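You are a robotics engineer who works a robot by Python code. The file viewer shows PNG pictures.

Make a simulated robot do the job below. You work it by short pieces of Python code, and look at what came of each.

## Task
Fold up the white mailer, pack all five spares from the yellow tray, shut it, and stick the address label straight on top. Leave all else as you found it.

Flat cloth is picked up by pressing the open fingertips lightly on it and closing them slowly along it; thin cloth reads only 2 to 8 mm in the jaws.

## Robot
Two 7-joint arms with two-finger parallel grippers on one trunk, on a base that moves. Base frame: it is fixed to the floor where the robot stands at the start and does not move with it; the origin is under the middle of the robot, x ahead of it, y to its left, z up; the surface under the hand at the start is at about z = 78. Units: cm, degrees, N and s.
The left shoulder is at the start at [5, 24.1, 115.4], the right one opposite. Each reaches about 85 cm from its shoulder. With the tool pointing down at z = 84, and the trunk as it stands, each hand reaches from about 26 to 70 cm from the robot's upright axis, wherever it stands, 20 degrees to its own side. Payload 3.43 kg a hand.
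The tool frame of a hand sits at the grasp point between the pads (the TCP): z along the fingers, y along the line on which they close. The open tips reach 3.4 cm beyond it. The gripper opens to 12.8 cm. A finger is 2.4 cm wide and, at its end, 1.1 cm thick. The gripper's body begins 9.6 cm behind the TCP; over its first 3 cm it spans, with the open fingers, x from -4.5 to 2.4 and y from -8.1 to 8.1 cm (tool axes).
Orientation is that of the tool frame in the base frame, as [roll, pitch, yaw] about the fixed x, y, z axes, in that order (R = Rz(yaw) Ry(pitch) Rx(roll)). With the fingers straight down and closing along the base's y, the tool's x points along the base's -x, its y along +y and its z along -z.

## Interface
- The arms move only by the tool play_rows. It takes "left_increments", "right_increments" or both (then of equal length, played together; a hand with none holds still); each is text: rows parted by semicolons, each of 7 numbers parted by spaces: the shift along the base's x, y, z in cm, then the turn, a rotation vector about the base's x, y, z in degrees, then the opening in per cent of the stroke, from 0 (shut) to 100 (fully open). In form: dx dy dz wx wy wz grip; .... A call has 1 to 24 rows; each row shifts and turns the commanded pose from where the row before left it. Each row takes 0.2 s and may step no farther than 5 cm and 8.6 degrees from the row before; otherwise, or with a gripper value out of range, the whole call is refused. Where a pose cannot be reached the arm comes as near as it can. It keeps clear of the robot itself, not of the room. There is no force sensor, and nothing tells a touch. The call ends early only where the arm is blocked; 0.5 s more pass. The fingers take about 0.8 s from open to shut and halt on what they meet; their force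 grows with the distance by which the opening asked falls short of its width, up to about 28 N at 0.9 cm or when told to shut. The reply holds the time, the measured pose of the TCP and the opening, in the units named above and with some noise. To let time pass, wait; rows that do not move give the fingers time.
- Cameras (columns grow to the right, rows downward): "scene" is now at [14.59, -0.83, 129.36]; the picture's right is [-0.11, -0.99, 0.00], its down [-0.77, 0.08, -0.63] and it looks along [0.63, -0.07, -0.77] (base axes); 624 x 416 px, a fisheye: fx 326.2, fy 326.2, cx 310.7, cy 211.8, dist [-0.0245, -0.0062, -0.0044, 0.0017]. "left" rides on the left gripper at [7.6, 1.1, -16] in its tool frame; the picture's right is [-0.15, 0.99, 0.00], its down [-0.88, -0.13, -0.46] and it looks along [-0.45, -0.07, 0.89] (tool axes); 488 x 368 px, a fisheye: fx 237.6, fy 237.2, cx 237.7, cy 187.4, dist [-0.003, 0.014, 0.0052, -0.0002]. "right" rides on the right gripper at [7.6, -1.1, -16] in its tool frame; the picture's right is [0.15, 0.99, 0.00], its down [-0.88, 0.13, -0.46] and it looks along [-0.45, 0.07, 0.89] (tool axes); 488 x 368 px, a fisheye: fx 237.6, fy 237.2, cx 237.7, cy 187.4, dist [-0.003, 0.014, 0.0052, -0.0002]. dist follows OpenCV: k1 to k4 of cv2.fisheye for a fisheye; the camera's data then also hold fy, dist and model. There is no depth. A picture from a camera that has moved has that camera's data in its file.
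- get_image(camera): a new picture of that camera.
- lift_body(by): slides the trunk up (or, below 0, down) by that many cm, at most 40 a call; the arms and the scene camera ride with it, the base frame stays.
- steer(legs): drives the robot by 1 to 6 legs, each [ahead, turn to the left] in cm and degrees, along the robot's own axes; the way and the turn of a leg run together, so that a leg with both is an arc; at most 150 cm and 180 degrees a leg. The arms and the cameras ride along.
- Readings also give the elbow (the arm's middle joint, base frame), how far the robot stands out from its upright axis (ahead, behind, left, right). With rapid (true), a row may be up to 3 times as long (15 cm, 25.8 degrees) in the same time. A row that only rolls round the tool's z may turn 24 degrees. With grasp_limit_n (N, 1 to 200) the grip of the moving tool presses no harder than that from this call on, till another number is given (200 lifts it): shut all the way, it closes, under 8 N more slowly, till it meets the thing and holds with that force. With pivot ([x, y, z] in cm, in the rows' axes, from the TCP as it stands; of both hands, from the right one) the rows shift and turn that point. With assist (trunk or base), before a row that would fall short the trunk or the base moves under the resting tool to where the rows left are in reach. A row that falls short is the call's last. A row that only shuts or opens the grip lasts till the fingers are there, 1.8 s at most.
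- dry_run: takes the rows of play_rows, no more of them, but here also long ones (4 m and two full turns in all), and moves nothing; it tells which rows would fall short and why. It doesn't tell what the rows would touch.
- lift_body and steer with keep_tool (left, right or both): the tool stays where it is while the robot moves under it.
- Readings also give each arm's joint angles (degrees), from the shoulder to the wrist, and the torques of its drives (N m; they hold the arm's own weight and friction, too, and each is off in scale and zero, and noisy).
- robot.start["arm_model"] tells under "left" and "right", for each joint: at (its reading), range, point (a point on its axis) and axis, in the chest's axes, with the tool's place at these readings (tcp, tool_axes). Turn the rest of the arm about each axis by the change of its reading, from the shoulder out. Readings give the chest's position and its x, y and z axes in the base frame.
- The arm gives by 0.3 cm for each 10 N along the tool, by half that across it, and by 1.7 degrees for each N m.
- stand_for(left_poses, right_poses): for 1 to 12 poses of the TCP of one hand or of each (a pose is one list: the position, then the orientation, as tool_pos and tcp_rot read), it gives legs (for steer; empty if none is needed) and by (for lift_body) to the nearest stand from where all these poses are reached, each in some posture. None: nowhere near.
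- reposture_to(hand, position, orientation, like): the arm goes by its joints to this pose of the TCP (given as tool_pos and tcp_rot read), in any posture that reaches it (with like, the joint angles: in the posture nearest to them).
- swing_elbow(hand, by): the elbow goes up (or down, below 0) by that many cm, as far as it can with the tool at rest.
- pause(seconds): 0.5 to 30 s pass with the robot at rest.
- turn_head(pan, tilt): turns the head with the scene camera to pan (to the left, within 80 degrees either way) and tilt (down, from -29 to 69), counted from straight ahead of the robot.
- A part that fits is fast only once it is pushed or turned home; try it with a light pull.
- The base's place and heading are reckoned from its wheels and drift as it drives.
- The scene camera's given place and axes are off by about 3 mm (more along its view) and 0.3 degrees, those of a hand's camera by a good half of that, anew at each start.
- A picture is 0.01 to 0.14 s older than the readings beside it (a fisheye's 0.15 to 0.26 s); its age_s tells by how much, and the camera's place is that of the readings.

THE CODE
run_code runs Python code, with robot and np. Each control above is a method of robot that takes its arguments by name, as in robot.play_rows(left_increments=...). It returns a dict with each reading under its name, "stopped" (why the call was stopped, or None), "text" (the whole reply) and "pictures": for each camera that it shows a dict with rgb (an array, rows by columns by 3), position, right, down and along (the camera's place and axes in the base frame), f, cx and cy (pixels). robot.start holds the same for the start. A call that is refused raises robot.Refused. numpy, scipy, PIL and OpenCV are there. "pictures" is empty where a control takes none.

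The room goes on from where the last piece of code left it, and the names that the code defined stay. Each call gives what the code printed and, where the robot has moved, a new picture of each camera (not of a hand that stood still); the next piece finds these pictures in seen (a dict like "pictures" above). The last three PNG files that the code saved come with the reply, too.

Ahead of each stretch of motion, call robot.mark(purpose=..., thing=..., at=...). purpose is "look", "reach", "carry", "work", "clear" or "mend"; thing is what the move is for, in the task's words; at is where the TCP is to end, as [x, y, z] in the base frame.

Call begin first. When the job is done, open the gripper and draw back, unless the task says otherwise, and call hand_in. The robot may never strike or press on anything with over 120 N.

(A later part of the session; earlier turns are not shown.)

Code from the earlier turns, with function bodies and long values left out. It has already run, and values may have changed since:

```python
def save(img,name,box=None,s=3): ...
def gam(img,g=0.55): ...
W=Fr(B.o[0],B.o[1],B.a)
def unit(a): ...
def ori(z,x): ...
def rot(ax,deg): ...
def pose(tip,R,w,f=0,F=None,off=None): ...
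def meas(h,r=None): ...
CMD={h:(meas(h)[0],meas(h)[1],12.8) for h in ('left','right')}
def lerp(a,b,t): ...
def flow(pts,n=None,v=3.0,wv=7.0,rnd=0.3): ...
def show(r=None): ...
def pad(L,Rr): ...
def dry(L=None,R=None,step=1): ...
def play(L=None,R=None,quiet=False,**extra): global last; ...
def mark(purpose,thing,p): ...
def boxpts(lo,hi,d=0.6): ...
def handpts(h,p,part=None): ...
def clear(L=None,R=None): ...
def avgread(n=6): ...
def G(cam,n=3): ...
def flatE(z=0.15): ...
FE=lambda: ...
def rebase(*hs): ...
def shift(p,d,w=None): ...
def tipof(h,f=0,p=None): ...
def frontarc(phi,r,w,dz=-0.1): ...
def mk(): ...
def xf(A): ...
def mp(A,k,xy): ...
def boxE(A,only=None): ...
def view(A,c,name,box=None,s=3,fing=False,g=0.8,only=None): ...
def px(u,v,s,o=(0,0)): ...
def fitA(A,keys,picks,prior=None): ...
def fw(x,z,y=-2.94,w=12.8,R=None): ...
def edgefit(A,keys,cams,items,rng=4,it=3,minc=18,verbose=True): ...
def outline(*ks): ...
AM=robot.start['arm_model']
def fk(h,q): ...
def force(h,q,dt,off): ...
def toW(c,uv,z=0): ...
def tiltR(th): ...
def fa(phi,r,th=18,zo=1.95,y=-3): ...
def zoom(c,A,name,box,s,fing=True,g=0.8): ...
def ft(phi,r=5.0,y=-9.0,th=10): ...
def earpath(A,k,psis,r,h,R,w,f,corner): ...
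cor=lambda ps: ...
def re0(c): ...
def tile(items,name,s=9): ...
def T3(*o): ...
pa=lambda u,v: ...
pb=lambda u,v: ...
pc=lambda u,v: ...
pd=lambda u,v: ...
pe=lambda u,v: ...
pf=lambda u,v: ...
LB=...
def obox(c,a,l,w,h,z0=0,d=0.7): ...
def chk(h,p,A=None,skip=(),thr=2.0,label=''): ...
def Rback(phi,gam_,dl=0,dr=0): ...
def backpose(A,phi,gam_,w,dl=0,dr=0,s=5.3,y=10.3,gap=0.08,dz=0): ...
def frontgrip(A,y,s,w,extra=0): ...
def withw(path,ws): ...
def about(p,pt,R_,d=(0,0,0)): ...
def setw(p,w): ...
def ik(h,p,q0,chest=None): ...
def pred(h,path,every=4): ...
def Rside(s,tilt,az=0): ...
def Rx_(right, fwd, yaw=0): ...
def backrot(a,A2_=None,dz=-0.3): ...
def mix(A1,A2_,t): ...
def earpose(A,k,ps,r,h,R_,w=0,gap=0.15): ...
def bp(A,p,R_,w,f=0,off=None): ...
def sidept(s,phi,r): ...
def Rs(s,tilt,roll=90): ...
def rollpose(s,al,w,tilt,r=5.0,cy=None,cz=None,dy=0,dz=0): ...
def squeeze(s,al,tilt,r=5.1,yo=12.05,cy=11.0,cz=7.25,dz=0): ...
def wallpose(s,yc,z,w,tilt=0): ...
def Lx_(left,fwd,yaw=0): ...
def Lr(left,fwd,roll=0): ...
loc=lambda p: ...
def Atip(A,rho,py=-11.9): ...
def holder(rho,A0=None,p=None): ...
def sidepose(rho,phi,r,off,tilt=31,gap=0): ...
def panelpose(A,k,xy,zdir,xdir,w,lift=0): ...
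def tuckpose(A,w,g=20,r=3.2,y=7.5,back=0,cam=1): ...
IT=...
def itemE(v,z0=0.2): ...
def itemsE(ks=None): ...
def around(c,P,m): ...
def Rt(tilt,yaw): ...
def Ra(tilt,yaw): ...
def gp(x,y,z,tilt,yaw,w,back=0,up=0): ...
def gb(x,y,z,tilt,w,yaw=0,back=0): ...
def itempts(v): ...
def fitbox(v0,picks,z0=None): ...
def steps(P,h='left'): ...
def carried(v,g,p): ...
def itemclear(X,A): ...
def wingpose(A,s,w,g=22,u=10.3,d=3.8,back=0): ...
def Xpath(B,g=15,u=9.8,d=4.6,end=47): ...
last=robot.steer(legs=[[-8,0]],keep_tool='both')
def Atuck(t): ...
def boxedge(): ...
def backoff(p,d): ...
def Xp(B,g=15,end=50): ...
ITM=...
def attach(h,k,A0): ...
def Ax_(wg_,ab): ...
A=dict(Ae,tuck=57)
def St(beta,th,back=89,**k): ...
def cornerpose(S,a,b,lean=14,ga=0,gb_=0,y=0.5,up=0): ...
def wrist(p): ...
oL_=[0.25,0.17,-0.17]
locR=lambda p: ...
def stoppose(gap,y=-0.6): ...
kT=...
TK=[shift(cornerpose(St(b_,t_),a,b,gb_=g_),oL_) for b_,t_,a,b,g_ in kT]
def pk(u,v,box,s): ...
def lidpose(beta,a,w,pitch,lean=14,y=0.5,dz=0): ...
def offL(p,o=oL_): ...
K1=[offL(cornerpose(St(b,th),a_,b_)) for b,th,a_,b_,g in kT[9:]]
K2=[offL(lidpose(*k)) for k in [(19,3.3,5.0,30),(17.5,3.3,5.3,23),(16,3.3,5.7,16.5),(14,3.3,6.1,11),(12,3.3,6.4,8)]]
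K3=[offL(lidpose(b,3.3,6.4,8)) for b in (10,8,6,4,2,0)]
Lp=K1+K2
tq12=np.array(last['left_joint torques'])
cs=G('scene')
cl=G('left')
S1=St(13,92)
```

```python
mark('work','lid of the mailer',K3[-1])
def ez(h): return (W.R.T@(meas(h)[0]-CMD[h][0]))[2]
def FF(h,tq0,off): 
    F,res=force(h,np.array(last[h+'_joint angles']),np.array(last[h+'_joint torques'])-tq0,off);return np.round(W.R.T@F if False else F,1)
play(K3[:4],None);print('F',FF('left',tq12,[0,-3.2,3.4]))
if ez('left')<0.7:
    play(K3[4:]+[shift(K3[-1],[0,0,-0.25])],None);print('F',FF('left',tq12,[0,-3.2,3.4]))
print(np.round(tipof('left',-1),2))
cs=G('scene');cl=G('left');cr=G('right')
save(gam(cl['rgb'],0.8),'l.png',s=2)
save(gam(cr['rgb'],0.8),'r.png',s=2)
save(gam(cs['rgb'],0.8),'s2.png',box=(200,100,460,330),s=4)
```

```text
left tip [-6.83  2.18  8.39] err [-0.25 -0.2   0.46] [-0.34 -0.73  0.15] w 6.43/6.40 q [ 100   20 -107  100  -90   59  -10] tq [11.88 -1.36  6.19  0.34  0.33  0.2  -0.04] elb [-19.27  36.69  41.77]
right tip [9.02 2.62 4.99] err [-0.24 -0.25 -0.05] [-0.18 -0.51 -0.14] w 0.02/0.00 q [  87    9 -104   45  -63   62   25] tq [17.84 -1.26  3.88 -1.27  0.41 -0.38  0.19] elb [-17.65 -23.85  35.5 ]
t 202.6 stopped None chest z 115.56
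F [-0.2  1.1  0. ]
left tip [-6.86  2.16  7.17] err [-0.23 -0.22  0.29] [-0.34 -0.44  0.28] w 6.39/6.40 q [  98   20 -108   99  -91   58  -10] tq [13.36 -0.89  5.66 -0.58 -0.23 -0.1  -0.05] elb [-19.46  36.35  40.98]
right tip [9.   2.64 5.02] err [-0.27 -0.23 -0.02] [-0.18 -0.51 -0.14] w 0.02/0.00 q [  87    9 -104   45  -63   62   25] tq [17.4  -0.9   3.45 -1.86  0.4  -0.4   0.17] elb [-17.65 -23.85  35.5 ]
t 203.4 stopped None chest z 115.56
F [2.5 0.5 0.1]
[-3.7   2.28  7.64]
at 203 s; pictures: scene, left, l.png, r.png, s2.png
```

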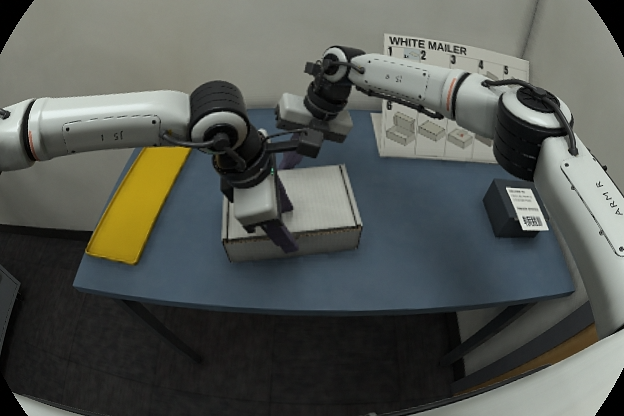

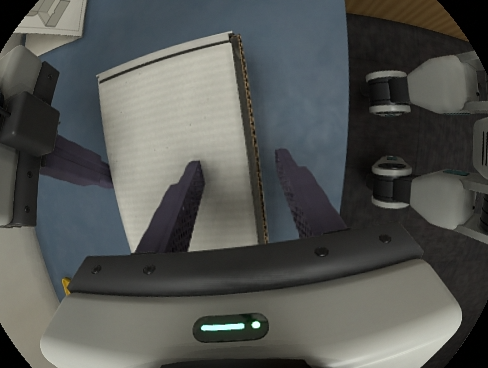

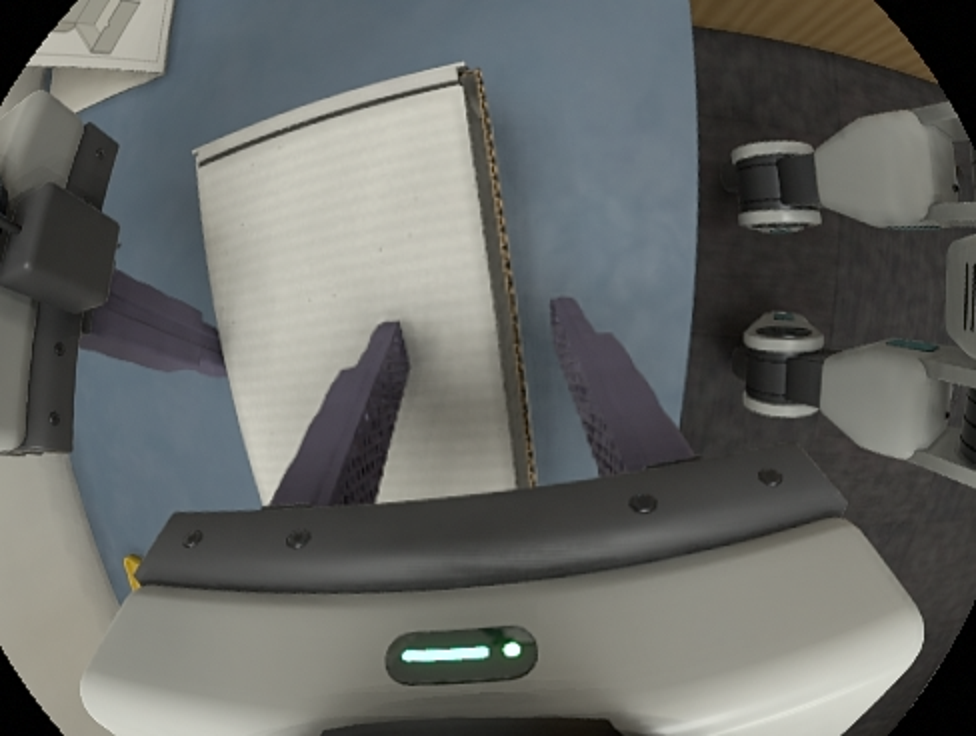

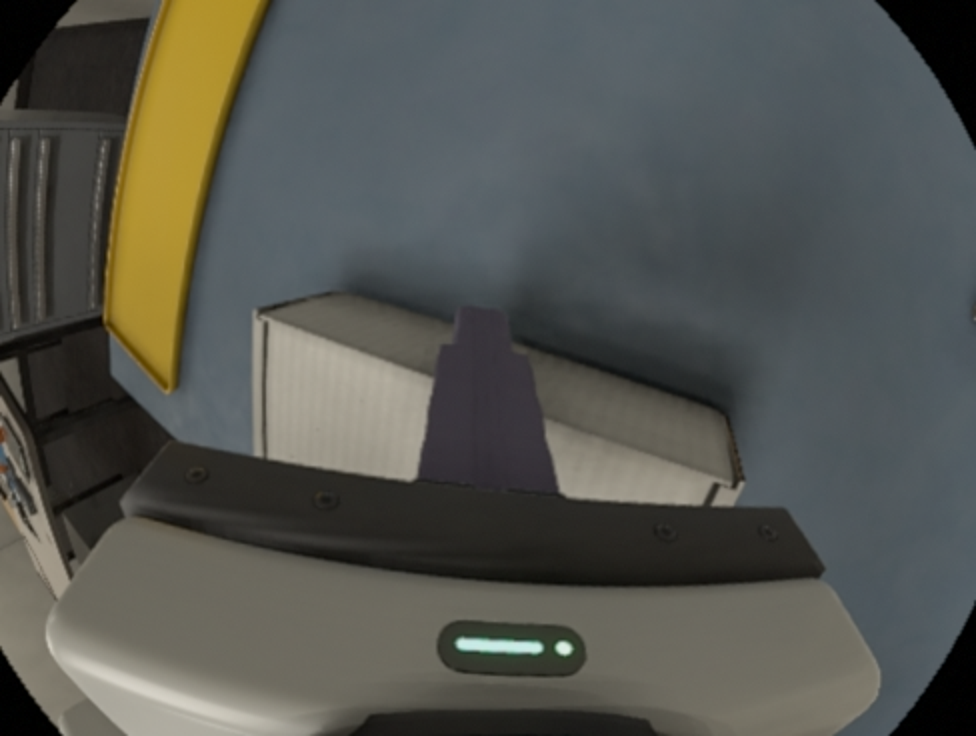

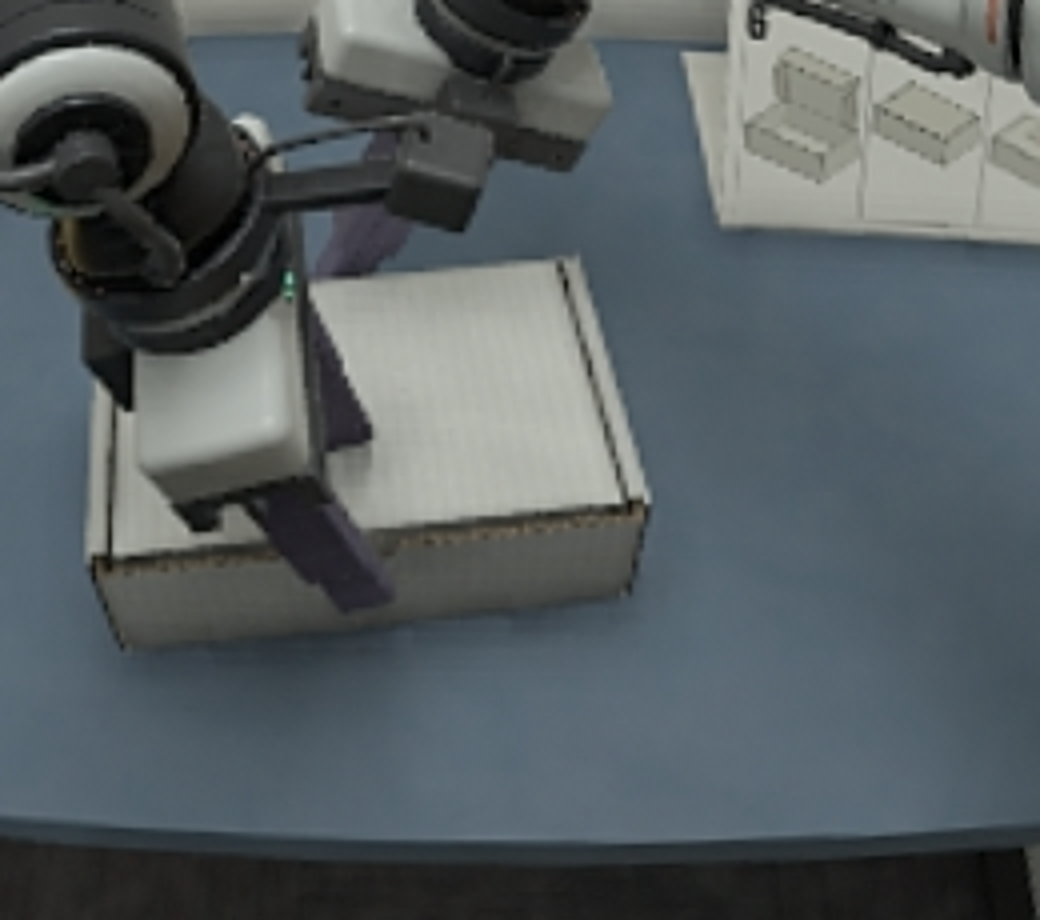

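```python
tq0_=np.array(last['left_joint torques'])
P0=CMD['left']
mark('work','lid of the mailer',shift(P0,[0,0,-0.7]))
play([shift(P0,[0,0,-0.35]),shift(P0,[0,0,-0.7])],None);print('F',FF('left',tq12,[0,-3.2,3.4]),np.round(tipof('left',-1),2))
cs=G('scene');cl=G('left')
save(gam(cl['rgb'],0.8),'l.png',box=(80,10,330,260),s=4)
save(gam(cs['rgb'],0.8),'s2.png',box=(200,130,400,290),s=5)
```

```text
left tip [-6.78  2.21  6.93] err [-0.17 -0.17  0.74] [-0.34 -0.83  0.28] w 6.38/6.40 q [  98   20 -108   99  -91   58   -9] tq [ 9.48 -1.34  3.1  -0.67 -0.28 -0.31  0.01] elb [-19.16  36.16  40.7 ]
right tip [9.17 2.64 5.08] err [-0.1  -0.23  0.04] [-0.18 -0.51 -0.14] w 0.02/0.00 q [  87    9 -104   45  -63   62   25] tq [17.05 -1.68  3.49 -1.73  0.31 -0.44  0.16] elb [-17.65 -23.85  35.5 ]
t 204.0 stopped None chest z 115.46
F [  5.7  -2.8 -10.2] [-3.63  2.33  7.41]
at 204 s; pictures: scene, l.png, s2.png
```

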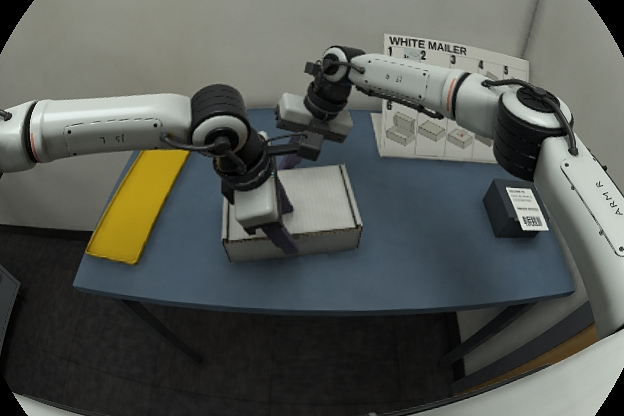

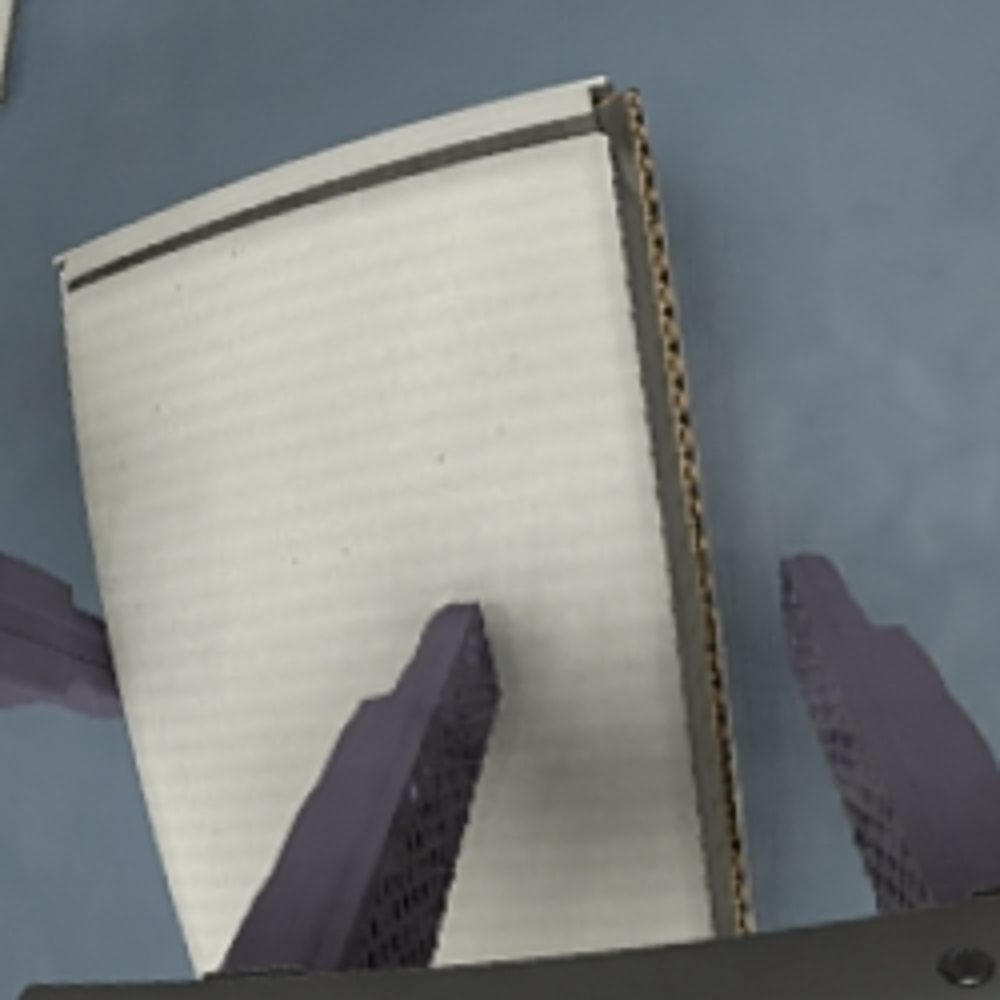

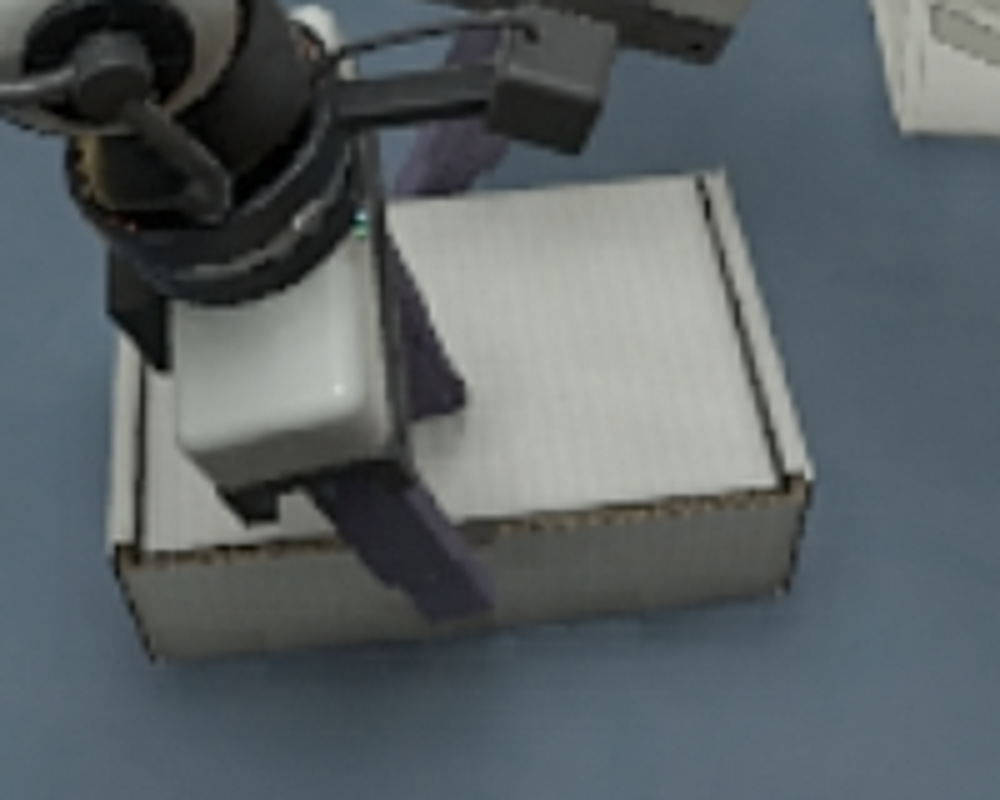

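```python
cs=G('scene',5)
save(gam(cs['rgb'],0.75),'d.png',box=(470,165,570,250),s=10)
save(gam(cs['rgb'],0.9),'sh.png',box=(365,25,545,175),s=6)
print(LB); print(last['text'])
```

```text
[[ -1.2  -44.06   7.7 ]
 [ -2.24 -51.79   7.62]
 [-13.5  -50.2    7.35]
 [-12.51 -42.79   7.27]]
t: 204.0
left_tool_pos: [45.02, 14.2, 88.28]
left_tcp_rot: [-170.9, -14.2, -70.3]
left_width: 6.38
left_joint angles: [98.1, 20.0, -108.3, 99.2, -91.3, 57.9, -9.1]
left_joint torques: [9.48, -1.34, 3.1, -0.67, -0.28, -0.31, 0.01]
left_elbow: [22.65, 41.35, 118.8]
right_tool_pos: [60.9, 18.03, 86.28]
right_tcp_rot: [-156.2, -5.5, 22.0]
right_width: 0.02
right_joint angles: [87.1, 9.2, -103.5, 45.0, -62.8, 61.7, 25.3]
right_joint torques: [17.05, -1.68, 3.49, -1.73, 0.31, -0.44, 0.16]
right_elbow: [44.41, -14.6, 113.6]
left joints allow a turn about the tool's z of: [160.0, -180.0]
trunk travel left (down, up): [-32.4, 7.7]
robot x, y, heading: [1.0, -1.61, 20.2]
stands out: [71.3, 28.0, 39.2, 34.1]
chest position: [1.05, -1.27, 115.46]
chest axes: [[0.9401, 0.3409, 0.0013], [-0.3409, 0.9401, -0.0002], [-0.0013, -0.0003, 1.0]]
head pan, tilt: [-6.3, 50.7]
at 204 s; pictures: d.png, sh.png
```

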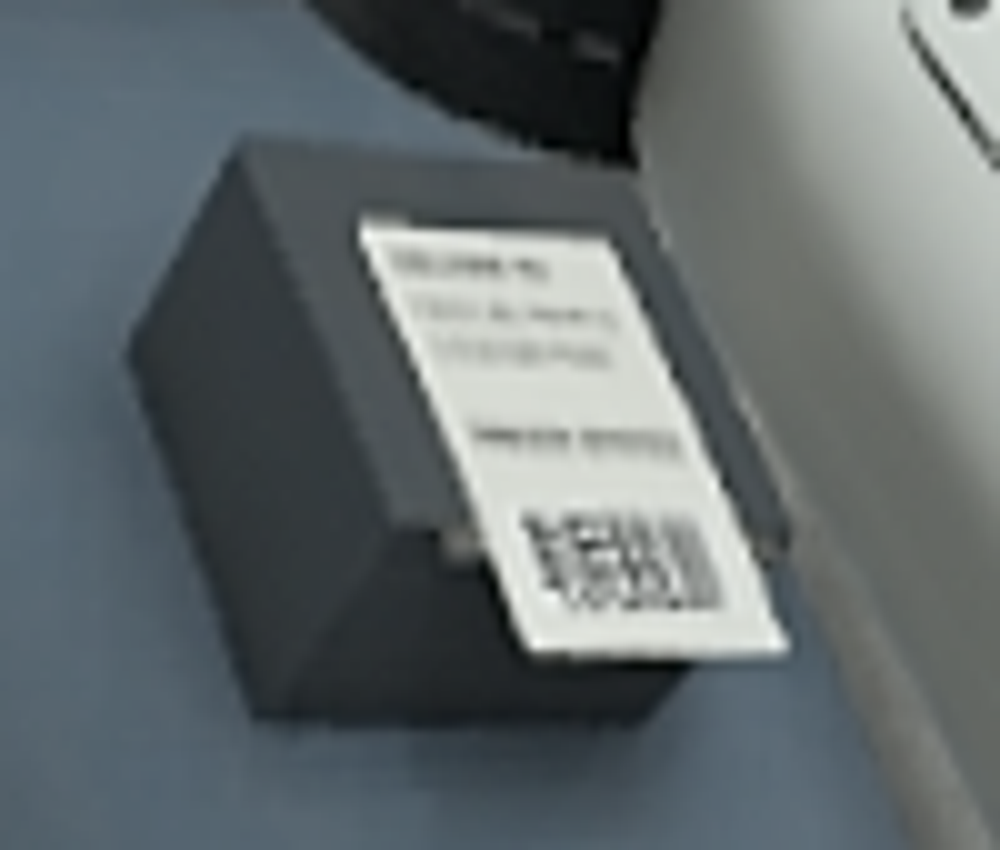

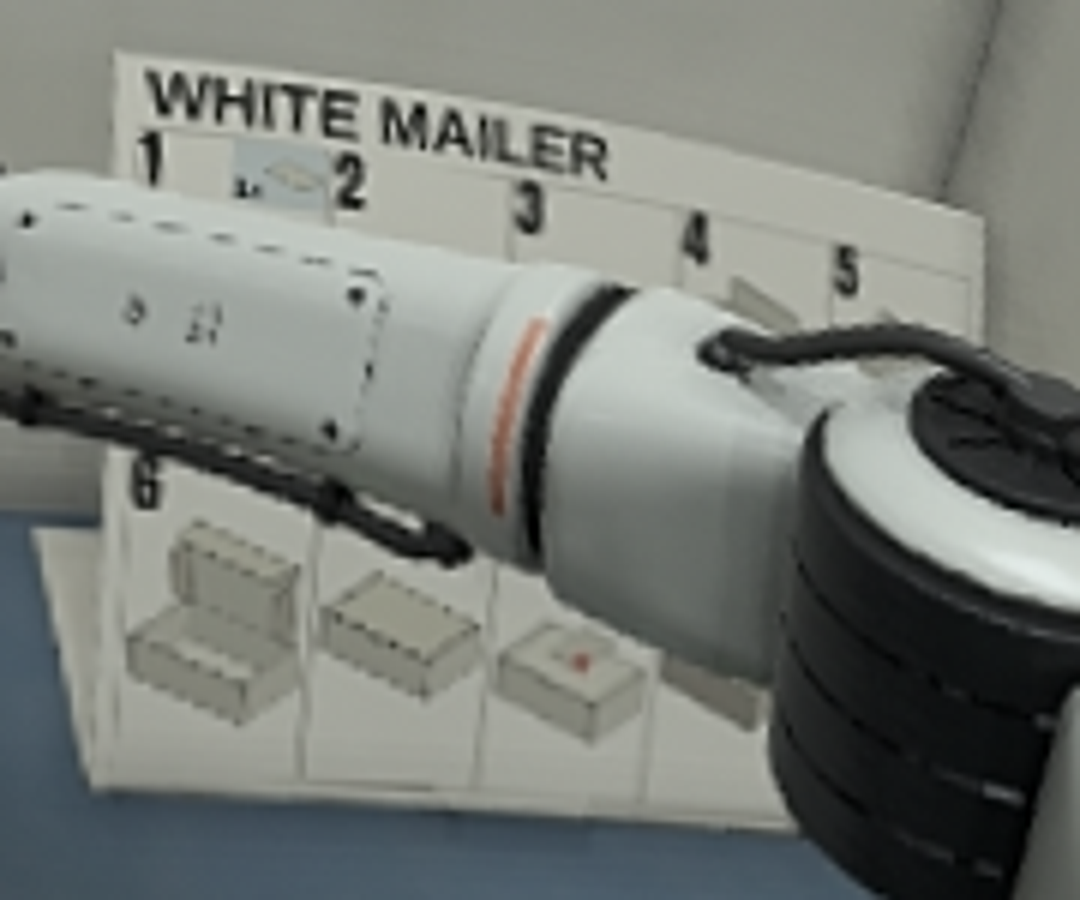

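```python
RG={h:np.array(AM[h]['range']) for h in ('left','right')};print(RG['right'])
def chest_at(back=0,turn=0,dz=0,r=None):
    r=r or last;Rc=np.array(r['chest axes']).T;pc=np.array(r['chest position'])
    x,y,hd=r['robot x, y, heading'];b0=np.array([x,y,0.])
    # arc: ahead=-back, turn
    n=20;p=b0.copy();a=np.radians(hd)
    for i in range(n):
        a+=np.radians(turn)/n/2;p=p-back/n*np.array([np.cos(a),np.sin(a),0]);a+=np.radians(turn)/n/2
    Rt_=rot([0,0,1],turn)
    return {'chest axes':(Rt_@Rc).T.tolist(),'chest position':(p+Rt_@(pc-b0)+[0,0,dz]).tolist()}
def Rlab(t,h,roll=0):
    t_,h_=np.radians(t),np.radians(h)
    z=np.array([np.cos(t_)*np.cos(h_),np.cos(t_)*np.sin(h_),-np.sin(t_)])
    return ori(z,[-np.sin(h_),np.cos(h_),0])@rot([0,0,1],roll)
def wrapq(q): return (q+180)%360-180
def sols(h,p,ch,n=60,seed=0):
    rs=np.random.RandomState(seed);out=[];rg=RG[h]
    for i in range(n):
        q0=rs.uniform(rg[:,0],rg[:,1])
        q,el,e=ik(h,p,q0,ch);q=wrapq(q)
        if e<3e-3:
            m=np.minimum(q-rg[:,0],rg[:,1]-q).min()
            if m>0: out.append((m,q,el))
    return out
GLp=pose([-11.2,-46.7,7.35],Rlab(15,-7.3),2.0)
PLp=pose([-3.6,1.9,9.0],Rlab(15,2),0.0)
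for nm,p in (('grasp',GLp),('place',PLp)):
    for bk,tu,dz in [(0,0,0),(8,0,0)]:
        S_=sols('right',p,chest_at(bk,tu,dz),80)
        print(nm,bk,tu,dz,len(S_))
        for m,q,el in sorted(S_,key=lambda t:t[2][2])[::2]: print('   m %.0f'%m,np.round(q).astype(int),np.round(el,1))
```

```text
[[ -66.  170.]
 [ -23.  147.]
 [-147.  147.]
 [   2.  144.]
 [-164.  164.]
 [-115.  115.]
 [-172.  172.]]
grasp 0 0 0 49
   m 14 [  -4   -9   63  119 -118   65 -150] [-50.1 -17.5   6.5]
   m 12 [  0 -11  66 119  60 -69  27] [-48.1 -16.5   6.6]
   m 10 [  3 -13  69 119  59 -72  26] [-46.4 -15.8   6.8]
   m 20 [-14  -3  54 119  65 -54  36] [-55.4 -20.8   7. ]
   m 22 [-18  -1  52 119  66 -50  38] [-57.  -22.    7.4]
   m 7 [ 17 -16  81 119  53 -83  17] [-39.7 -14.    8.4]
   m 6 [ 24 -17  88 119  49 -89  13] [-36.3 -13.7   9.8]
   m 6 [ 31 -17  93 119  45 -94   8] [-33.5 -13.7  11.3]
   m 25 [ -39   21   36  119 -114   21 -120] [-65.3 -33.1  14.1]
   m 23 [-43  27  34 119  59 -15  71] [-66.1 -35.9  16.4]
   m 21 [ -45   29   33  119 -126   12 -102] [-66.3 -36.9  17.4]
   m 1 [  52  -12  112  119 -150  107  171] [-25.2 -16.   17.8]
   m 17 [-49  36  31 119  24  -7 112] [-66.4 -39.6  20. ]
   m 4 [  59   -9  118  119   23 -111  -16] [-22.9 -17.6  20.6]
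   m 14 [-52  39  30 119  -4  -7 143] [-66.2 -40.9  21.4]
   m 1 [  86   13  139  119  -12 -114  -54] [-19.1 -28.8  33.6]
   m 2 [  95  110 -145  119  112   37   51] [-57.9 -50.3  34.9]
   m 3 [ 90  18 142 119 161 112 118] [-19.8 -31.5  35.9]
   m 18 [  73  103 -129  119  -67  -46 -124] [-54.2 -51.3  37.7]
   m 2 [ 94  23 145 119 155 110 112] [-20.8 -34.   37.8]
   m 21 [  69  102 -126  119  -67  -47 -123] [-53.8 -51.4  38. ]
   m 25 [  37   99  -99  119  -65  -53 -120] [-51.  -51.6  39.7]
   m 25 [-19 103 -50 119 118  63  66] [-45.9 -51.3  42. ]
   m 25 [ -35  107  -39  119  -60  -68 -111] [-43.1 -50.7  42.9]
   m 12 [-54 118 -29 119 125  79  77] [-36.9 -48.6  43.9]
grasp 8 0 0 45
   m 21 [ -1  -2  49 111  53 -54  38] [-55.9 -21.3   6.3]
   m 20 [  1  -3  51 111  52 -55  37] [-55.2 -20.8   6.3]
   m 17 [  4  -6  54 111  51 -59  33] [-53.3 -19.3   6.5]
   m 29 [ -9   6  42 111  54 -45  47] [-59.9 -25.4   6.8]
   m 33 [-14  12  37 111  54 -38  54] [-62.4 -28.5   7.8]
   m 33 [-15  14  36 111  54 -36  56] [-62.9 -29.3   8.1]
   m 9 [ 21 -14  71 111  44 -73  19] [-45.2 -14.9   9.2]
   m 8 [ 23 -15  72 111  44 -74  18] [-44.6 -14.7   9.5]
   m 33 [ -20   22   30  111 -129   29 -113] [-65.  -33.2  10.1]
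   m 5 [  29  -16   79  111 -140   79 -167] [-41.8 -13.9  11.1]
   m 6 [ 32 -17  82 111  39 -81  11] [-40.4 -13.6  12. ]
   m 25 [ -26   32   25  111 -139   20  -93] [-66.6 -37.8  13.3]
   m 6 [ 49 -17  98 111  29 -90  -3] [-34.2 -13.6  17.3]
   m 23 [-34  48  17 111  -7 -14 149] [-66.7 -44.3  19.6]
   m 21 [-45  70  10 111 130  27  31] [-62.6 -50.1  28.8]
   m 4 [  94   92 -143  111  -55  -42 -129] [-56.4 -51.8  35.8]
   m 30 [  68   91 -117  111  -55  -43 -128] [-56.  -51.8  36.1]
   m 33 [  56   91 -105  111  125   43   52] [-56.  -51.8  36.2]
   m 33 [  44   91  -94  111  -55  -43 -128] [-55.9 -51.8  36.2]
   m 33 [ 20  91 -70 111 125  44  53] [-55.7 -51.8  36.4]
   m 27 [ -39   95  -14  111  -54  -47 -124] [-54.  -51.7  37.8]
   m 2 [ 96  14 145 111 -17 -97 -61] [-27.1 -29.3  39. ]
   m 6 [-60 122 -14 111 134  70  78] [-41.8 -47.2  43.8]
place 0 0 0 21
   m 26 [ -1   3 -49 115 125  60 -38] [-48.2 -20.6   6.3]
   m 19 [ -8  -4 -43 115 123  52 -45] [-51.6 -17.3   6.6]
   m 18 [ -9  -5 -42 115 123  50 -46] [-52.2 -16.6   6.8]
   m 16 [-11  -7 -40 115 -57 -48 132] [-53.1 -15.5   7. ]
   m 10 [-16 -13 -36 115 122  41 -54] [-55.4 -12.5   8.1]
   m 8 [-17 -15 -35 115 -58 -40 125] [-55.8 -11.8   8.4]
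   m 26 [ 26  17 -74 115 138  83 -16] [-35.3 -28.   10.4]
   m 20 [ 37  19 -85 115 144  90  -8] [-30.8 -28.9  13.5]
   m 5 [  59   17 -107  115  159  101   12] [-23.1 -27.8  21.5]
   m 10 [  65   15 -113  115  -16 -103 -162] [-21.5 -26.8  24. ]
   m 4 [  98  -11 -143  115   21 -101 -119] [-18.8 -13.5  39.9]
place 8 0 0 21
   m 18 [  6  -5 -38 104 -48 -51 135] [-52.2 -16.8   6.9]
   m 20 [  8  -3 -41 104 -47 -53 138] [-51.1 -18.1   7. ]
   m 23 [ 10   0 -43 104 134  56 -39] [-49.9 -19.4   7.1]
   m 10 [  0 -13 -31 104 -49 -43 126] [-55.1 -12.6   7.5]
   m 7 [ -1 -16 -29 104 -49 -41 123] [-55.8 -11.5   7.7]
   m 13 [ 27  13 -62 104 -38 -70 159] [-42.2 -25.7  10.4]
   m 14 [ 42  18 -79 104 150  79  -8] [-36.6 -28.3  15.1]
   m 3 [  62   18 -102  104  -16  -87 -169] [-30.3 -28.2  23.1]
   m 6 [  65   17 -105  104  -14  -88 -166] [-29.7 -27.9  24.2]
   m 23 [  83    9 -124  104    0  -90 -147] [-26.4 -24.   32.3]
   m 3 [  99   -7 -144  104   18  -86 -123] [-26.4 -15.6  40.9]
at 204 s; pictures: none, as the robot has not moved
```

```python
q=np.array([98,14,-95,72,-66,82,-30.])
for p in TK[:9]: q,el,e=ik('left',p,q)
print(np.round(q),np.round(el,1),'actual [105 21 -109 114 -117 61 12] elb [-20.43 37.29 44.09]')
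q=np.array([105,21,-109,114,-117,61,12.])
for p in K1+K2: q,el,e=ik('left',p,q)
print(np.round(q),np.round(el,1),'actual [100 21 -106 99 -88 61 -11] elb [-19.91 36.79 42.12]')
r=dry(None,[shift(CMD['right'],[0,0,8]),pose([-5,-20,18],Rlab(45,-5),2),pose([-15,-46,8],Rlab(15,-7.3),2)][:1])
print({k:v for k,v in r.items() if k not in('pictures','text')})
print(robot.start['text'][:3000] if 'text' in robot.start else robot.start.keys())
```

```text
[ 104.   21. -110.  114. -117.   61.   12.] [-20.2  37.   44.1] actual [105 21 -109 114 -117 61 12] elb [-20.43 37.29 44.09]
[ 101.   20. -107.   98.  -86.   60.  -12.] [-19.7  36.5  42.5] actual [100 21 -106 99 -88 61 -11] elb [-19.91 36.79 42.12]
every row is in reach
{'stopped': None, 'every row is in reach': ''}
t: 0.0
left_tool_pos: [43.66, 5.94, 108.65]
left_tcp_rot: [180.0, 0.1, -180.0]
left_width: 12.8
left_joint angles: [114.7, 21.0, -91.4, 90.2, -66.9, 97.1, -109.5]
left_joint torques: [13.88, 0.37, 5.99, -1.63, 0.01, 0.17, -0.03]
left_elbow: [31.93, 33.36, 127.85]
right_tool_pos: [39.05, -20.35, 102.31]
right_tcp_rot: [180.0, 0.0, 180.0]
right_width: 12.81
right_joint angles: [89.8, 48.4, -69.1, 115.7, -80.8, 108.6, -111.2]
right_joint torques: [11.3, -1.16, 4.14, -1.37, 0.15, -0.03, 0.19]
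right_elbow: [27.0, -46.01, 116.15]
trunk travel left (down, up): [-32.5, 7.6]
robot x, y, heading: [-0.21, -0.02, -0.1]
stands out: [48.2, 28.0, 39.1, 52.7]
chest position: [-0.07, -0.0, 115.5]
chest axes: [[1.0, 0.0, 0.0], [0.0, 1.0, 0.0], [0.0, 0.0, 1.0]]
head pan, tilt: [-6.3, 50.7]
at 204 s; pictures: scene
```

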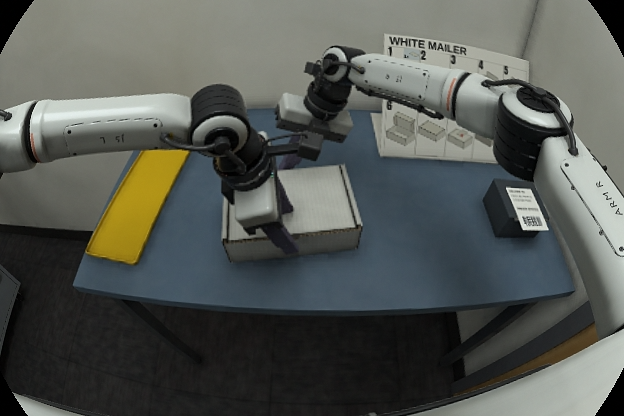

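```python
def fkW(h,q,ch=None):
    ch=ch or last;Rc=np.array(ch['chest axes']).T;pc=np.array(ch['chest position'])
    x,R_,pts,axs=fk(h,q);return (Rc@x+pc,Rc@R_,2.0),W.l(Rc@pts[3]+pc),W.l(Rc@pts[5]+pc)
def track(h,path,q0,ch=None,every=2,pr=True):
    q=np.array(q0,float);out=[]
    for i,p in enumerate(path):
        q,el,e=ik(h,p,q,ch);m=np.minimum(q-RG[h][:,0],RG[h][:,1]-q).min();out.append((q.copy(),el,e,m))
        if pr and (i%every==0 or i==len(path)-1): print(i,np.round(q).astype(int),'elb',np.round(el,1),'m %.0f e %.3f'%(m,e),'tip',np.round(tipof(h,0,p),1))
    return out
qR=np.array(last['right_joint angles'])
UPr=shift(CMD['right'],[0.5,-3,10])
qU=track('right',[lerp(CMD['right'],UPr,t) for t in (0.33,0.66,1)],qR)[-1][0]
PG=backoff(GLp,7)
print(np.round(tipof('right',0,PG),1))
qG,el,e=ik('right',PG,[-20,0,50,125,66,-50,38]);print(np.round(qG),el,e)
for tgt in (qG,):
    for t in np.linspace(0,1,11):
        p,el,wr=fkW('right',qU+(tgt-qU)*t);z=W.R.T@p[1][:,2]
        print('%.1f'%t,'tip',np.round(tipof('right',0,p),1),'elb',np.round(el,1),'wr',np.round(wr,1),'z',np.round(z,2))
# carry
path=flow([GLp,shift(GLp,[0,0,5]),pose([-2,-22,15],Rlab(15,-3),0),shift(PLp,[0,0,4]),PLp],n=20)
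qg=ik('right',GLp,qG)[0]
o=track('right',path,qg)
```

```text
0 [  90   10 -102   45  -62   66   25] elb [-18.  -24.2  37.1] m 33 e 0.000 tip [9.4 1.9 8.3]
2 [  96   13 -101   46  -60   72   26] elb [-18.3 -25.6  40.4] m 36 e 0.000 tip [ 9.7 -0.1 15. ]
[-17.9 -45.8   9.2]
[-29.  -4.  57. 127.  77. -51.  36.] [-62.82 -20.19   9.61] 0.00028206025023904275
0.0 tip [ 9.7 -0.1 15. ] elb [-18.3 -25.6  40.4] wr [  8.  -11.2  39.6] z [ 0.06  0.41 -0.91]
0.1 tip [ 2.8 16.7 19. ] elb [-18.2 -24.7  34.3] wr [ 5.1 -5.7 33.8] z [-0.09  0.83 -0.55]
0.2 tip [-0.3 24.1 29.9] elb [-19.4 -23.9  28.2] wr [ 2.  -2.8 30.6] z [-0.09  1.   -0.03]
0.3 tip [ 2.6 21.4 40.2] elb [-21.8 -23.2  22.4] wr [-0.5 -2.9 28.8] z [0.12 0.9  0.42]
0.4 tip [ 9.2 11.4 44.2] elb [-25.4 -22.7  17.2] wr [-2.4 -6.  27. ] z [0.43 0.64 0.63]
0.5 tip [15.  -2.1 40.4] elb [-30.1 -22.3  12.7] wr [ -4.5 -11.5  24.2] z [0.72 0.35 0.6 ]
0.6 tip [ 16.5 -15.6  31.3] elb [-35.7 -21.9   9.2] wr [ -8.  -18.8  20.4] z [0.91 0.12 0.4 ]
0.7 tip [ 12.6 -27.4  20.9] elb [-42.1 -21.6   7.1] wr [-13.9 -26.6  16.2] z [ 0.98 -0.03  0.18]
0.8 tip [  4.2 -36.6  12.8] elb [-49.  -21.2   6.3] wr [-22.6 -33.8  13.2] z [ 0.99 -0.1  -0.02]
0.9 tip [ -6.7 -42.9   8.8] elb [-56.1 -20.7   7.1] wr [-33.2 -39.3  12.9] z [ 0.98 -0.13 -0.15]
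1.0 tip [-17.9 -45.8   9.2] elb [-62.8 -20.2   9.6] wr [-43.8 -42.5  16.2] z [ 0.96 -0.12 -0.26]
0 [-19   2  51 122  65 -49  44] elb [-57.8 -23.3   7.7] m 22 e 0.000 tip [-11.2 -46.7   9.1]
2 [-17   1  49 129  56 -53  53] elb [-56.8 -22.9   7.4] m 15 e 0.000 tip [-10.2 -44.   12.6]
4 [-15  -5  40 135  45 -54  56] elb [-55.4 -19.    7. ] m 9 e 0.000 tip [ -8.  -38.1  13.3]
6 [-12 -13  31 138  32 -54  57] elb [-53.7 -14.6   7.3] m 6 e 0.000 tip [ -5.8 -32.3  13.9]
8 [-11 -22  21 139  20 -53  56] elb [-52.4  -9.8   8.5] m 1 e 0.000 tip [ -3.7 -26.4  14.5]
10 [-13 -31  11 138   9 -49  54] elb [-52.8  -5.1  10.8] m -8 e 0.000 tip [ -2.6 -20.4  14.7]
12 [-19 -39   0 136   2 -41  50] elb [-55.   -1.3  13.9] m -16 e 0.000 tip [ -2.5 -14.2  14.3]
14 [-28 -45 -12 131  -5 -32  48] elb [-57.4   1.4  17.3] m -22 e 0.000 tip [-2.9 -8.  13.8]
16 [-36 -50 -22 125 -11 -23  47] elb [-58.9   3.4  20.5] m -27 e 0.000 tip [-3.4 -1.7 13.3]
18 [-38 -50 -22 117 -12 -14  48] elb [-59.4   3.4  20.8] m -27 e 0.000 tip [-3.6  1.9 10.4]
19 [-37 -48 -20 115 -10 -13  49] elb [-59.4   2.8  20. ] m -25 e 0.000 tip [-3.6  1.9  9. ]
at 204 s; pictures: none, as the robot has not moved
```

```python
def wallgap(el): return el[1]-(-57.4-0.131*(el[0]+35.4))-6.7
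def summ(o):
    Q=np.array([x[0] for x in o]);E=np.array([x[1] for x in o]);m=min(x[3] for x in o)
    return m,min(wallgap(e) for e in E),E[:,1].max(),np.abs(np.diff(Q,axis=0)).max(),max(x[2] for x in o)
for bk,dz in [(0,0),(10,0),(0,-12),(10,-12),(18,-12)]:
    ch=chest_at(bk,0,dz)
    path=flow([GLp,shift(GLp,[0,0,5]),pose([-3,-22,14],Rlab(15,-3),0),shift(PLp,[0,0,4]),PLp],n=20)
    S_=sols('right',PLp,ch,50,1)
    print('back',bk,'dz',dz)
    seen_=[]
    for m,q,el in sorted(S_,key=lambda t:t[2][2]):
        if any(np.linalg.norm(el-e)<4 and np.sign(q[5])==s for e,s in seen_): continue
        seen_.append((el,np.sign(q[5])))
        o=track('right',path[::-1]+[GLp,PG],q,ch,pr=False)
        print('  place',np.round(q).astype(int),np.round(el),'-> grasp',np.round(o[-2][0]).astype(int),np.round(o[-2][1]),'m %.0f wall %.1f maxy %.0f dq %.0f e %.2f'%summ(o))
```

```text
back 0 dz 0
  place [ -2   2 -48 115 125  59 -39] [-49. -20.   6.] -> grasp [-52  40  30 119 168   7 -29] [-66. -41.  22.] m -9 wall 3.3 maxy -19 dq 14 e 0.00
  place [ -2   2 -48 115 -55 -58 141] [-49. -20.   6.] -> grasp [-52  39  30 119 -11  -7 150] [-66. -41.  22.] m 0 wall 3.4 maxy -19 dq 14 e 0.00
  place [-10  -7 -40 115 123  49 -47] [-53. -16.   7.] -> grasp [-51  38  30 119 186   7 -48] [-66. -40.  21.] m -26 wall 4.6 maxy -15 dq 15 e 0.00
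  place [ 12  12 -62 115 -49 -73 153] [-41. -25.   8.] -> grasp [-32 106 -41 119 -61 -66 248] [-44. -51.  43.] m -81 wall -2.6 maxy -25 dq 24 e 0.00
  place [ 25  17 -73 115 137  83 -17] [-36. -28.  10.] -> grasp [ -1 100 -66 119 116  59  64] [-48. -52.  41.] m 5 wall -2.7 maxy -28 dq 13 e 0.00
  place [ 29  18 -78 115 -41 -86 166] [-34. -28.  11.] -> grasp [  9 100 -74 119 -64 -57 243] [-49. -52.  41.] m -75 wall -2.7 maxy -28 dq 12 e 0.00
  place [ 40  19 -88 115 146  92  -6] [-30. -29.  14.] -> grasp [ 29  99 -92 119 115  54  61] [-50. -52.  40.] m 5 wall -2.9 maxy -29 dq 9 e 0.00
  place [  55   18 -103  115  156   99    8] [-24. -28.  20.] -> grasp [  59  101 -118  119  114   49   58] [-53. -52.  39.] m 4 wall -3.1 maxy -28 dq 10 e 0.00
  place [  64   15 -111  115  -17 -102 -164] [-22. -27.  23.] -> grasp [  79  104 -134  119  -67  -44 -125] [-55. -51.  37.] m 5 wall -3.1 maxy -27 dq 14 e 0.00
  place [  75   10 -122  115   -6 -105 -151] [-19. -24.  29.] -> grasp [ 119  129 -152  119  -61  -16 -152] [-64. -45.  27.] m -7 wall -2.9 maxy -24 dq 20 e 0.00
  place [  95   -7 -140  115   17 -103 -124] [-18. -16.  38.] -> grasp [ 112   47 -208  119  -46  -93  -92] [-29. -44.  43.] m -71 wall 6.0 maxy -16 dq 11 e 0.00
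  place [ 102  -17 -146  115 -154   98   68] [-20. -11.  42.] -> grasp [ 101   33 -211  119 -215  104  101] [-24. -38.  41.] m -72 wall 12.0 maxy -11 dq 13 e 0.00
back 10 dz 0
  place [  8  -6 -36 100 -46 -49 135] [-53. -16.   7.] -> grasp [-27  44  16 108  12 -15 126] [-67. -43.  17.] m 16 wall 2.1 maxy -16 dq 17 e 0.00
  place [ 15   1 -45 100 -44 -57 144] [-49. -20.   8.] -> grasp [-29  49  14 108  -4 -15 146] [-67. -45.  19.] m 19 wall 0.0 maxy -20 dq 18 e 0.00
  place [ 22   8 -53 100 140  63 -28] [-46. -23.   9.] -> grasp [-32  57  10 108 153  17  -4] [-66. -47.  22.] m -3 wall -2.5 maxy -23 dq 20 e 0.00
  place [ 29  12 -62 100 -36 -68 159] [-43. -25.  11.] -> grasp [-18  87 -27 108 -52 -39 228] [-58. -52.  34.] m -74 wall -3.9 maxy -25 dq 24 e 0.00
  place [ 39  16 -73 100 150  74 -11] [-39. -27.  14.] -> grasp [ 15  88 -61 108 128  40  50] [-57. -52.  35.] m 1 wall -4.1 maxy -27 dq 12 e 0.00
  place [ 41  17 -76 100 -29 -75 171] [-38. -28.  15.] -> grasp [ 20  88 -67 108 -52 -41 230] [-57. -52.  35.] m -65 wall -4.1 maxy -28 dq 12 e 0.00
  place [ 56  18 -93 100 160  82   5] [-34. -28.  21.] -> grasp [ 49  89 -95 108 128  41  50] [-57. -52.  35.] m -1 wall -4.4 maxy -28 dq 12 e 0.00
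  place [  64   17 -102  100  -14  -84 -168] [-32. -28.  24.] -> grasp [  64   88 -111  108  -52  -42 -129] [-57. -52.  36.] m 1 wall -4.5 maxy -28 dq 12 e 0.00
back 0 dz -12
  place [  7  -7 -48 128 -46 -76 121] [-44. -16.  -5.] -> grasp [-27  20  52 133  58 -50  74] [-61. -33.  -1.] m -7 wall 12.2 maxy -13 dq 14 e 0.00
  place [ 18   2 -55 128 139  86 -48] [-38. -20.  -4.] -> grasp [-45  33  50 133 232  32 -87] [-66. -39.   7.] m -85 wall 6.2 maxy -18 dq 18 e 0.00
  place [ -5 -19 -42 128 -50 -63 109] [-50. -10.  -4.] -> grasp [-10   8  58 133  57 -68  61] [-53. -27.  -5.] m -7 wall 18.6 maxy -7 dq 13 e 0.00
  place [ 23   5 -59 128 -39 -90 136] [-36. -22.  -3.] -> grasp [-53  38  51 133  46 -26 104] [-67. -41.  10.] m -8 wall 4.0 maxy -20 dq 21 e 0.00
  place [ 30   9 -64 128 145  95 -37] [-32. -24.  -1.] -> grasp [-62  43  53 133 213  20 -58] [-67. -43.  14.] m -57 wall -0.5 maxy -22 dq 19 e 0.00
  place [  45   14  -75  128  -25 -103  157] [-27. -27.   4.] -> grasp [ 40 119 -86 133 -56 -38 238] [-57. -49.  36.] m -78 wall -2.6 maxy -26 dq 17 e 0.00
  place [ 53  16 -81 128 160 106 -16] [-24. -27.   7.] -> grasp [ 58 120 -97 133 129  30  48] [-61. -49.  32.] m -17 wall -2.7 maxy -27 dq 18 e 0.00
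  place [  55   16  -83  128  -18 -106  167] [-24. -27.   8.] -> grasp [  63  120 -100  133  -49  -28  225] [-61. -49.  31.] m -64 wall -2.8 maxy -27 dq 17 e 0.00
  place [  94   11 -114  128   13 -108 -152] [-18. -25.  27.] -> grasp [ 109  132 -124  133   13  -17 -213] [-67. -45.  18.] m -43 wall -2.8 maxy -25 dq 14 e 0.00
  place [ 111    1 -126  128 -153  101   47] [-19. -20.  35.] -> grasp [ 205   59 -256  133 -238   44   65] [-54. -48.  38.] m -122 wall -0.2 maxy -20 dq 20 e 0.00
  place [ 125  -11 -134  128 -142   91   63] [-23. -13.  42.] -> grasp [ 171   51 -238  133 -238   63   79] [-45. -46.  43.] m -107 wall 3.7 maxy -13 dq 17 e 0.00
back 10 dz -12
  place [ 18 -11 -35 112 -37 -66 118] [-48. -13.  -3.] -> grasp [ -7  25  37 122  43 -53  79] [-61. -35.  -2.] m 9 wall 10.9 maxy -12 dq 11 e 0.00
  place [ 27   0 -45 112 -31 -75 132] [-43. -19.  -2.] -> grasp [-20  41  32 122  39 -39 101] [-65. -42.   4.] m 11 wall 3.3 maxy -18 dq 15 e 0.00
  place [ 35   6 -52 112 -27 -80 141] [-40. -23.   1.] -> grasp [-32  54  32 122  29 -31 123] [-67. -46.  10.] m 11 wall -1.1 maxy -22 dq 18 e 0.00
  place [ 35   7 -53 112 154  80 -39] [-40. -23.   1.] -> grasp [-32  54  32 122 208  30 -56] [-67. -47.  10.] m -50 wall -1.2 maxy -22 dq 18 e 0.00
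  place [ 47  14 -64 112 -19 -85 154] [-36. -26.   5.] -> grasp [ 25 105 -59 122 -33 -33 221] [-61. -51.  31.] m -62 wall -3.9 maxy -26 dq 15 e 0.00
  place [ 47  14 -65 112 161  86 -25] [-36. -26.   5.] -> grasp [ 27 104 -60 122 147  33  40] [-61. -51.  31.] m -25 wall -3.9 maxy -26 dq 13 e 0.00
  place [ 63  19 -81 112  -8 -90 171] [-32. -29.  12.] -> grasp [ 60 102 -87 122 -26 -29 207] [-63. -52.  28.] m -41 wall -4.4 maxy -29 dq 13 e 0.00
  place [  83   18 -101  112    4  -90 -170] [-29. -29.  21.] -> grasp [  96  104 -117  122  -15  -26 -170] [-64. -51.  24.] m -13 wall -4.5 maxy -29 dq 15 e 0.00
  place [ 103   11 -121  112 -162   86   31] [-29. -25.  31.] -> grasp [ 133  115 -143  122 -169   26  -28] [-66. -49.  16.] m -14 wall -4.2 maxy -25 dq 17 e 0.00
  place [ 125   -9 -143  112   33  -73 -121] [-33. -15.  41.] -> grasp [ 164   59 -213  122  -42  -48 -111] [-53. -48.  39.] m -85 wall 0.5 maxy -15 dq 19 e 0.00
  place [ 128  -14 -146  112 -145   70   64] [-34. -12.  43.] -> grasp [ 157   53 -212  122 -223   53   76] [-50. -46.  41.] m -82 wall 2.7 maxy -12 dq 17 e 0.00
back 18 dz -12
  place [ 28 -15 -27  95 -33 -58 118] [-51. -12.  -0.] -> grasp [  7  28  25 108  36 -50  82] [-62. -36.  -1.] m 8 wall 10.2 maxy -12 dq 14 e 0.00
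  place [ 34  -4 -37  95 -27 -64 130] [-48. -17.   1.] -> grasp [  0  43  17 108  34 -40 102] [-65. -42.   3.] m 18 wall 3.2 maxy -17 dq 15 e 0.00
  place [ 42   4 -48  95 -22 -69 141] [-45. -21.   3.] -> grasp [ -6  61   8 108  23 -31 130] [-67. -48.  10.] m 22 wall -2.6 maxy -21 dq 25 e 0.00
  place [ 43   5 -50  95 159  70 -37] [-45. -22.   4.] -> grasp [ -7  65   6 108 200  30 -43] [-67. -49.  12.] m -42 wall -3.5 maxy -22 dq 29 e 0.00
  place [ 48   9 -57  95 -17 -72 150] [-43. -24.   6.] -> grasp [ -1  85 -16 108  -5 -27 182] [-65. -52.  22.] m -63 wall -5.0 maxy -24 dq 54 e 0.00
  place [ 59  14 -70  95 -10 -75 162] [-40. -27.  10.] -> grasp [ 37  88 -57 108 -10 -27 190] [-64. -52.  24.] m -37 wall -5.1 maxy -26 dq 19 e 0.00
  place [ 69  17 -81  95  -4 -76 172] [-39. -28.  15.] -> grasp [ 57  88 -77 108 -11 -27 192] [-64. -52.  24.] m -27 wall -5.5 maxy -28 dq 14 e 0.00
at 204 s; pictures: none, as the robot has not moved
```

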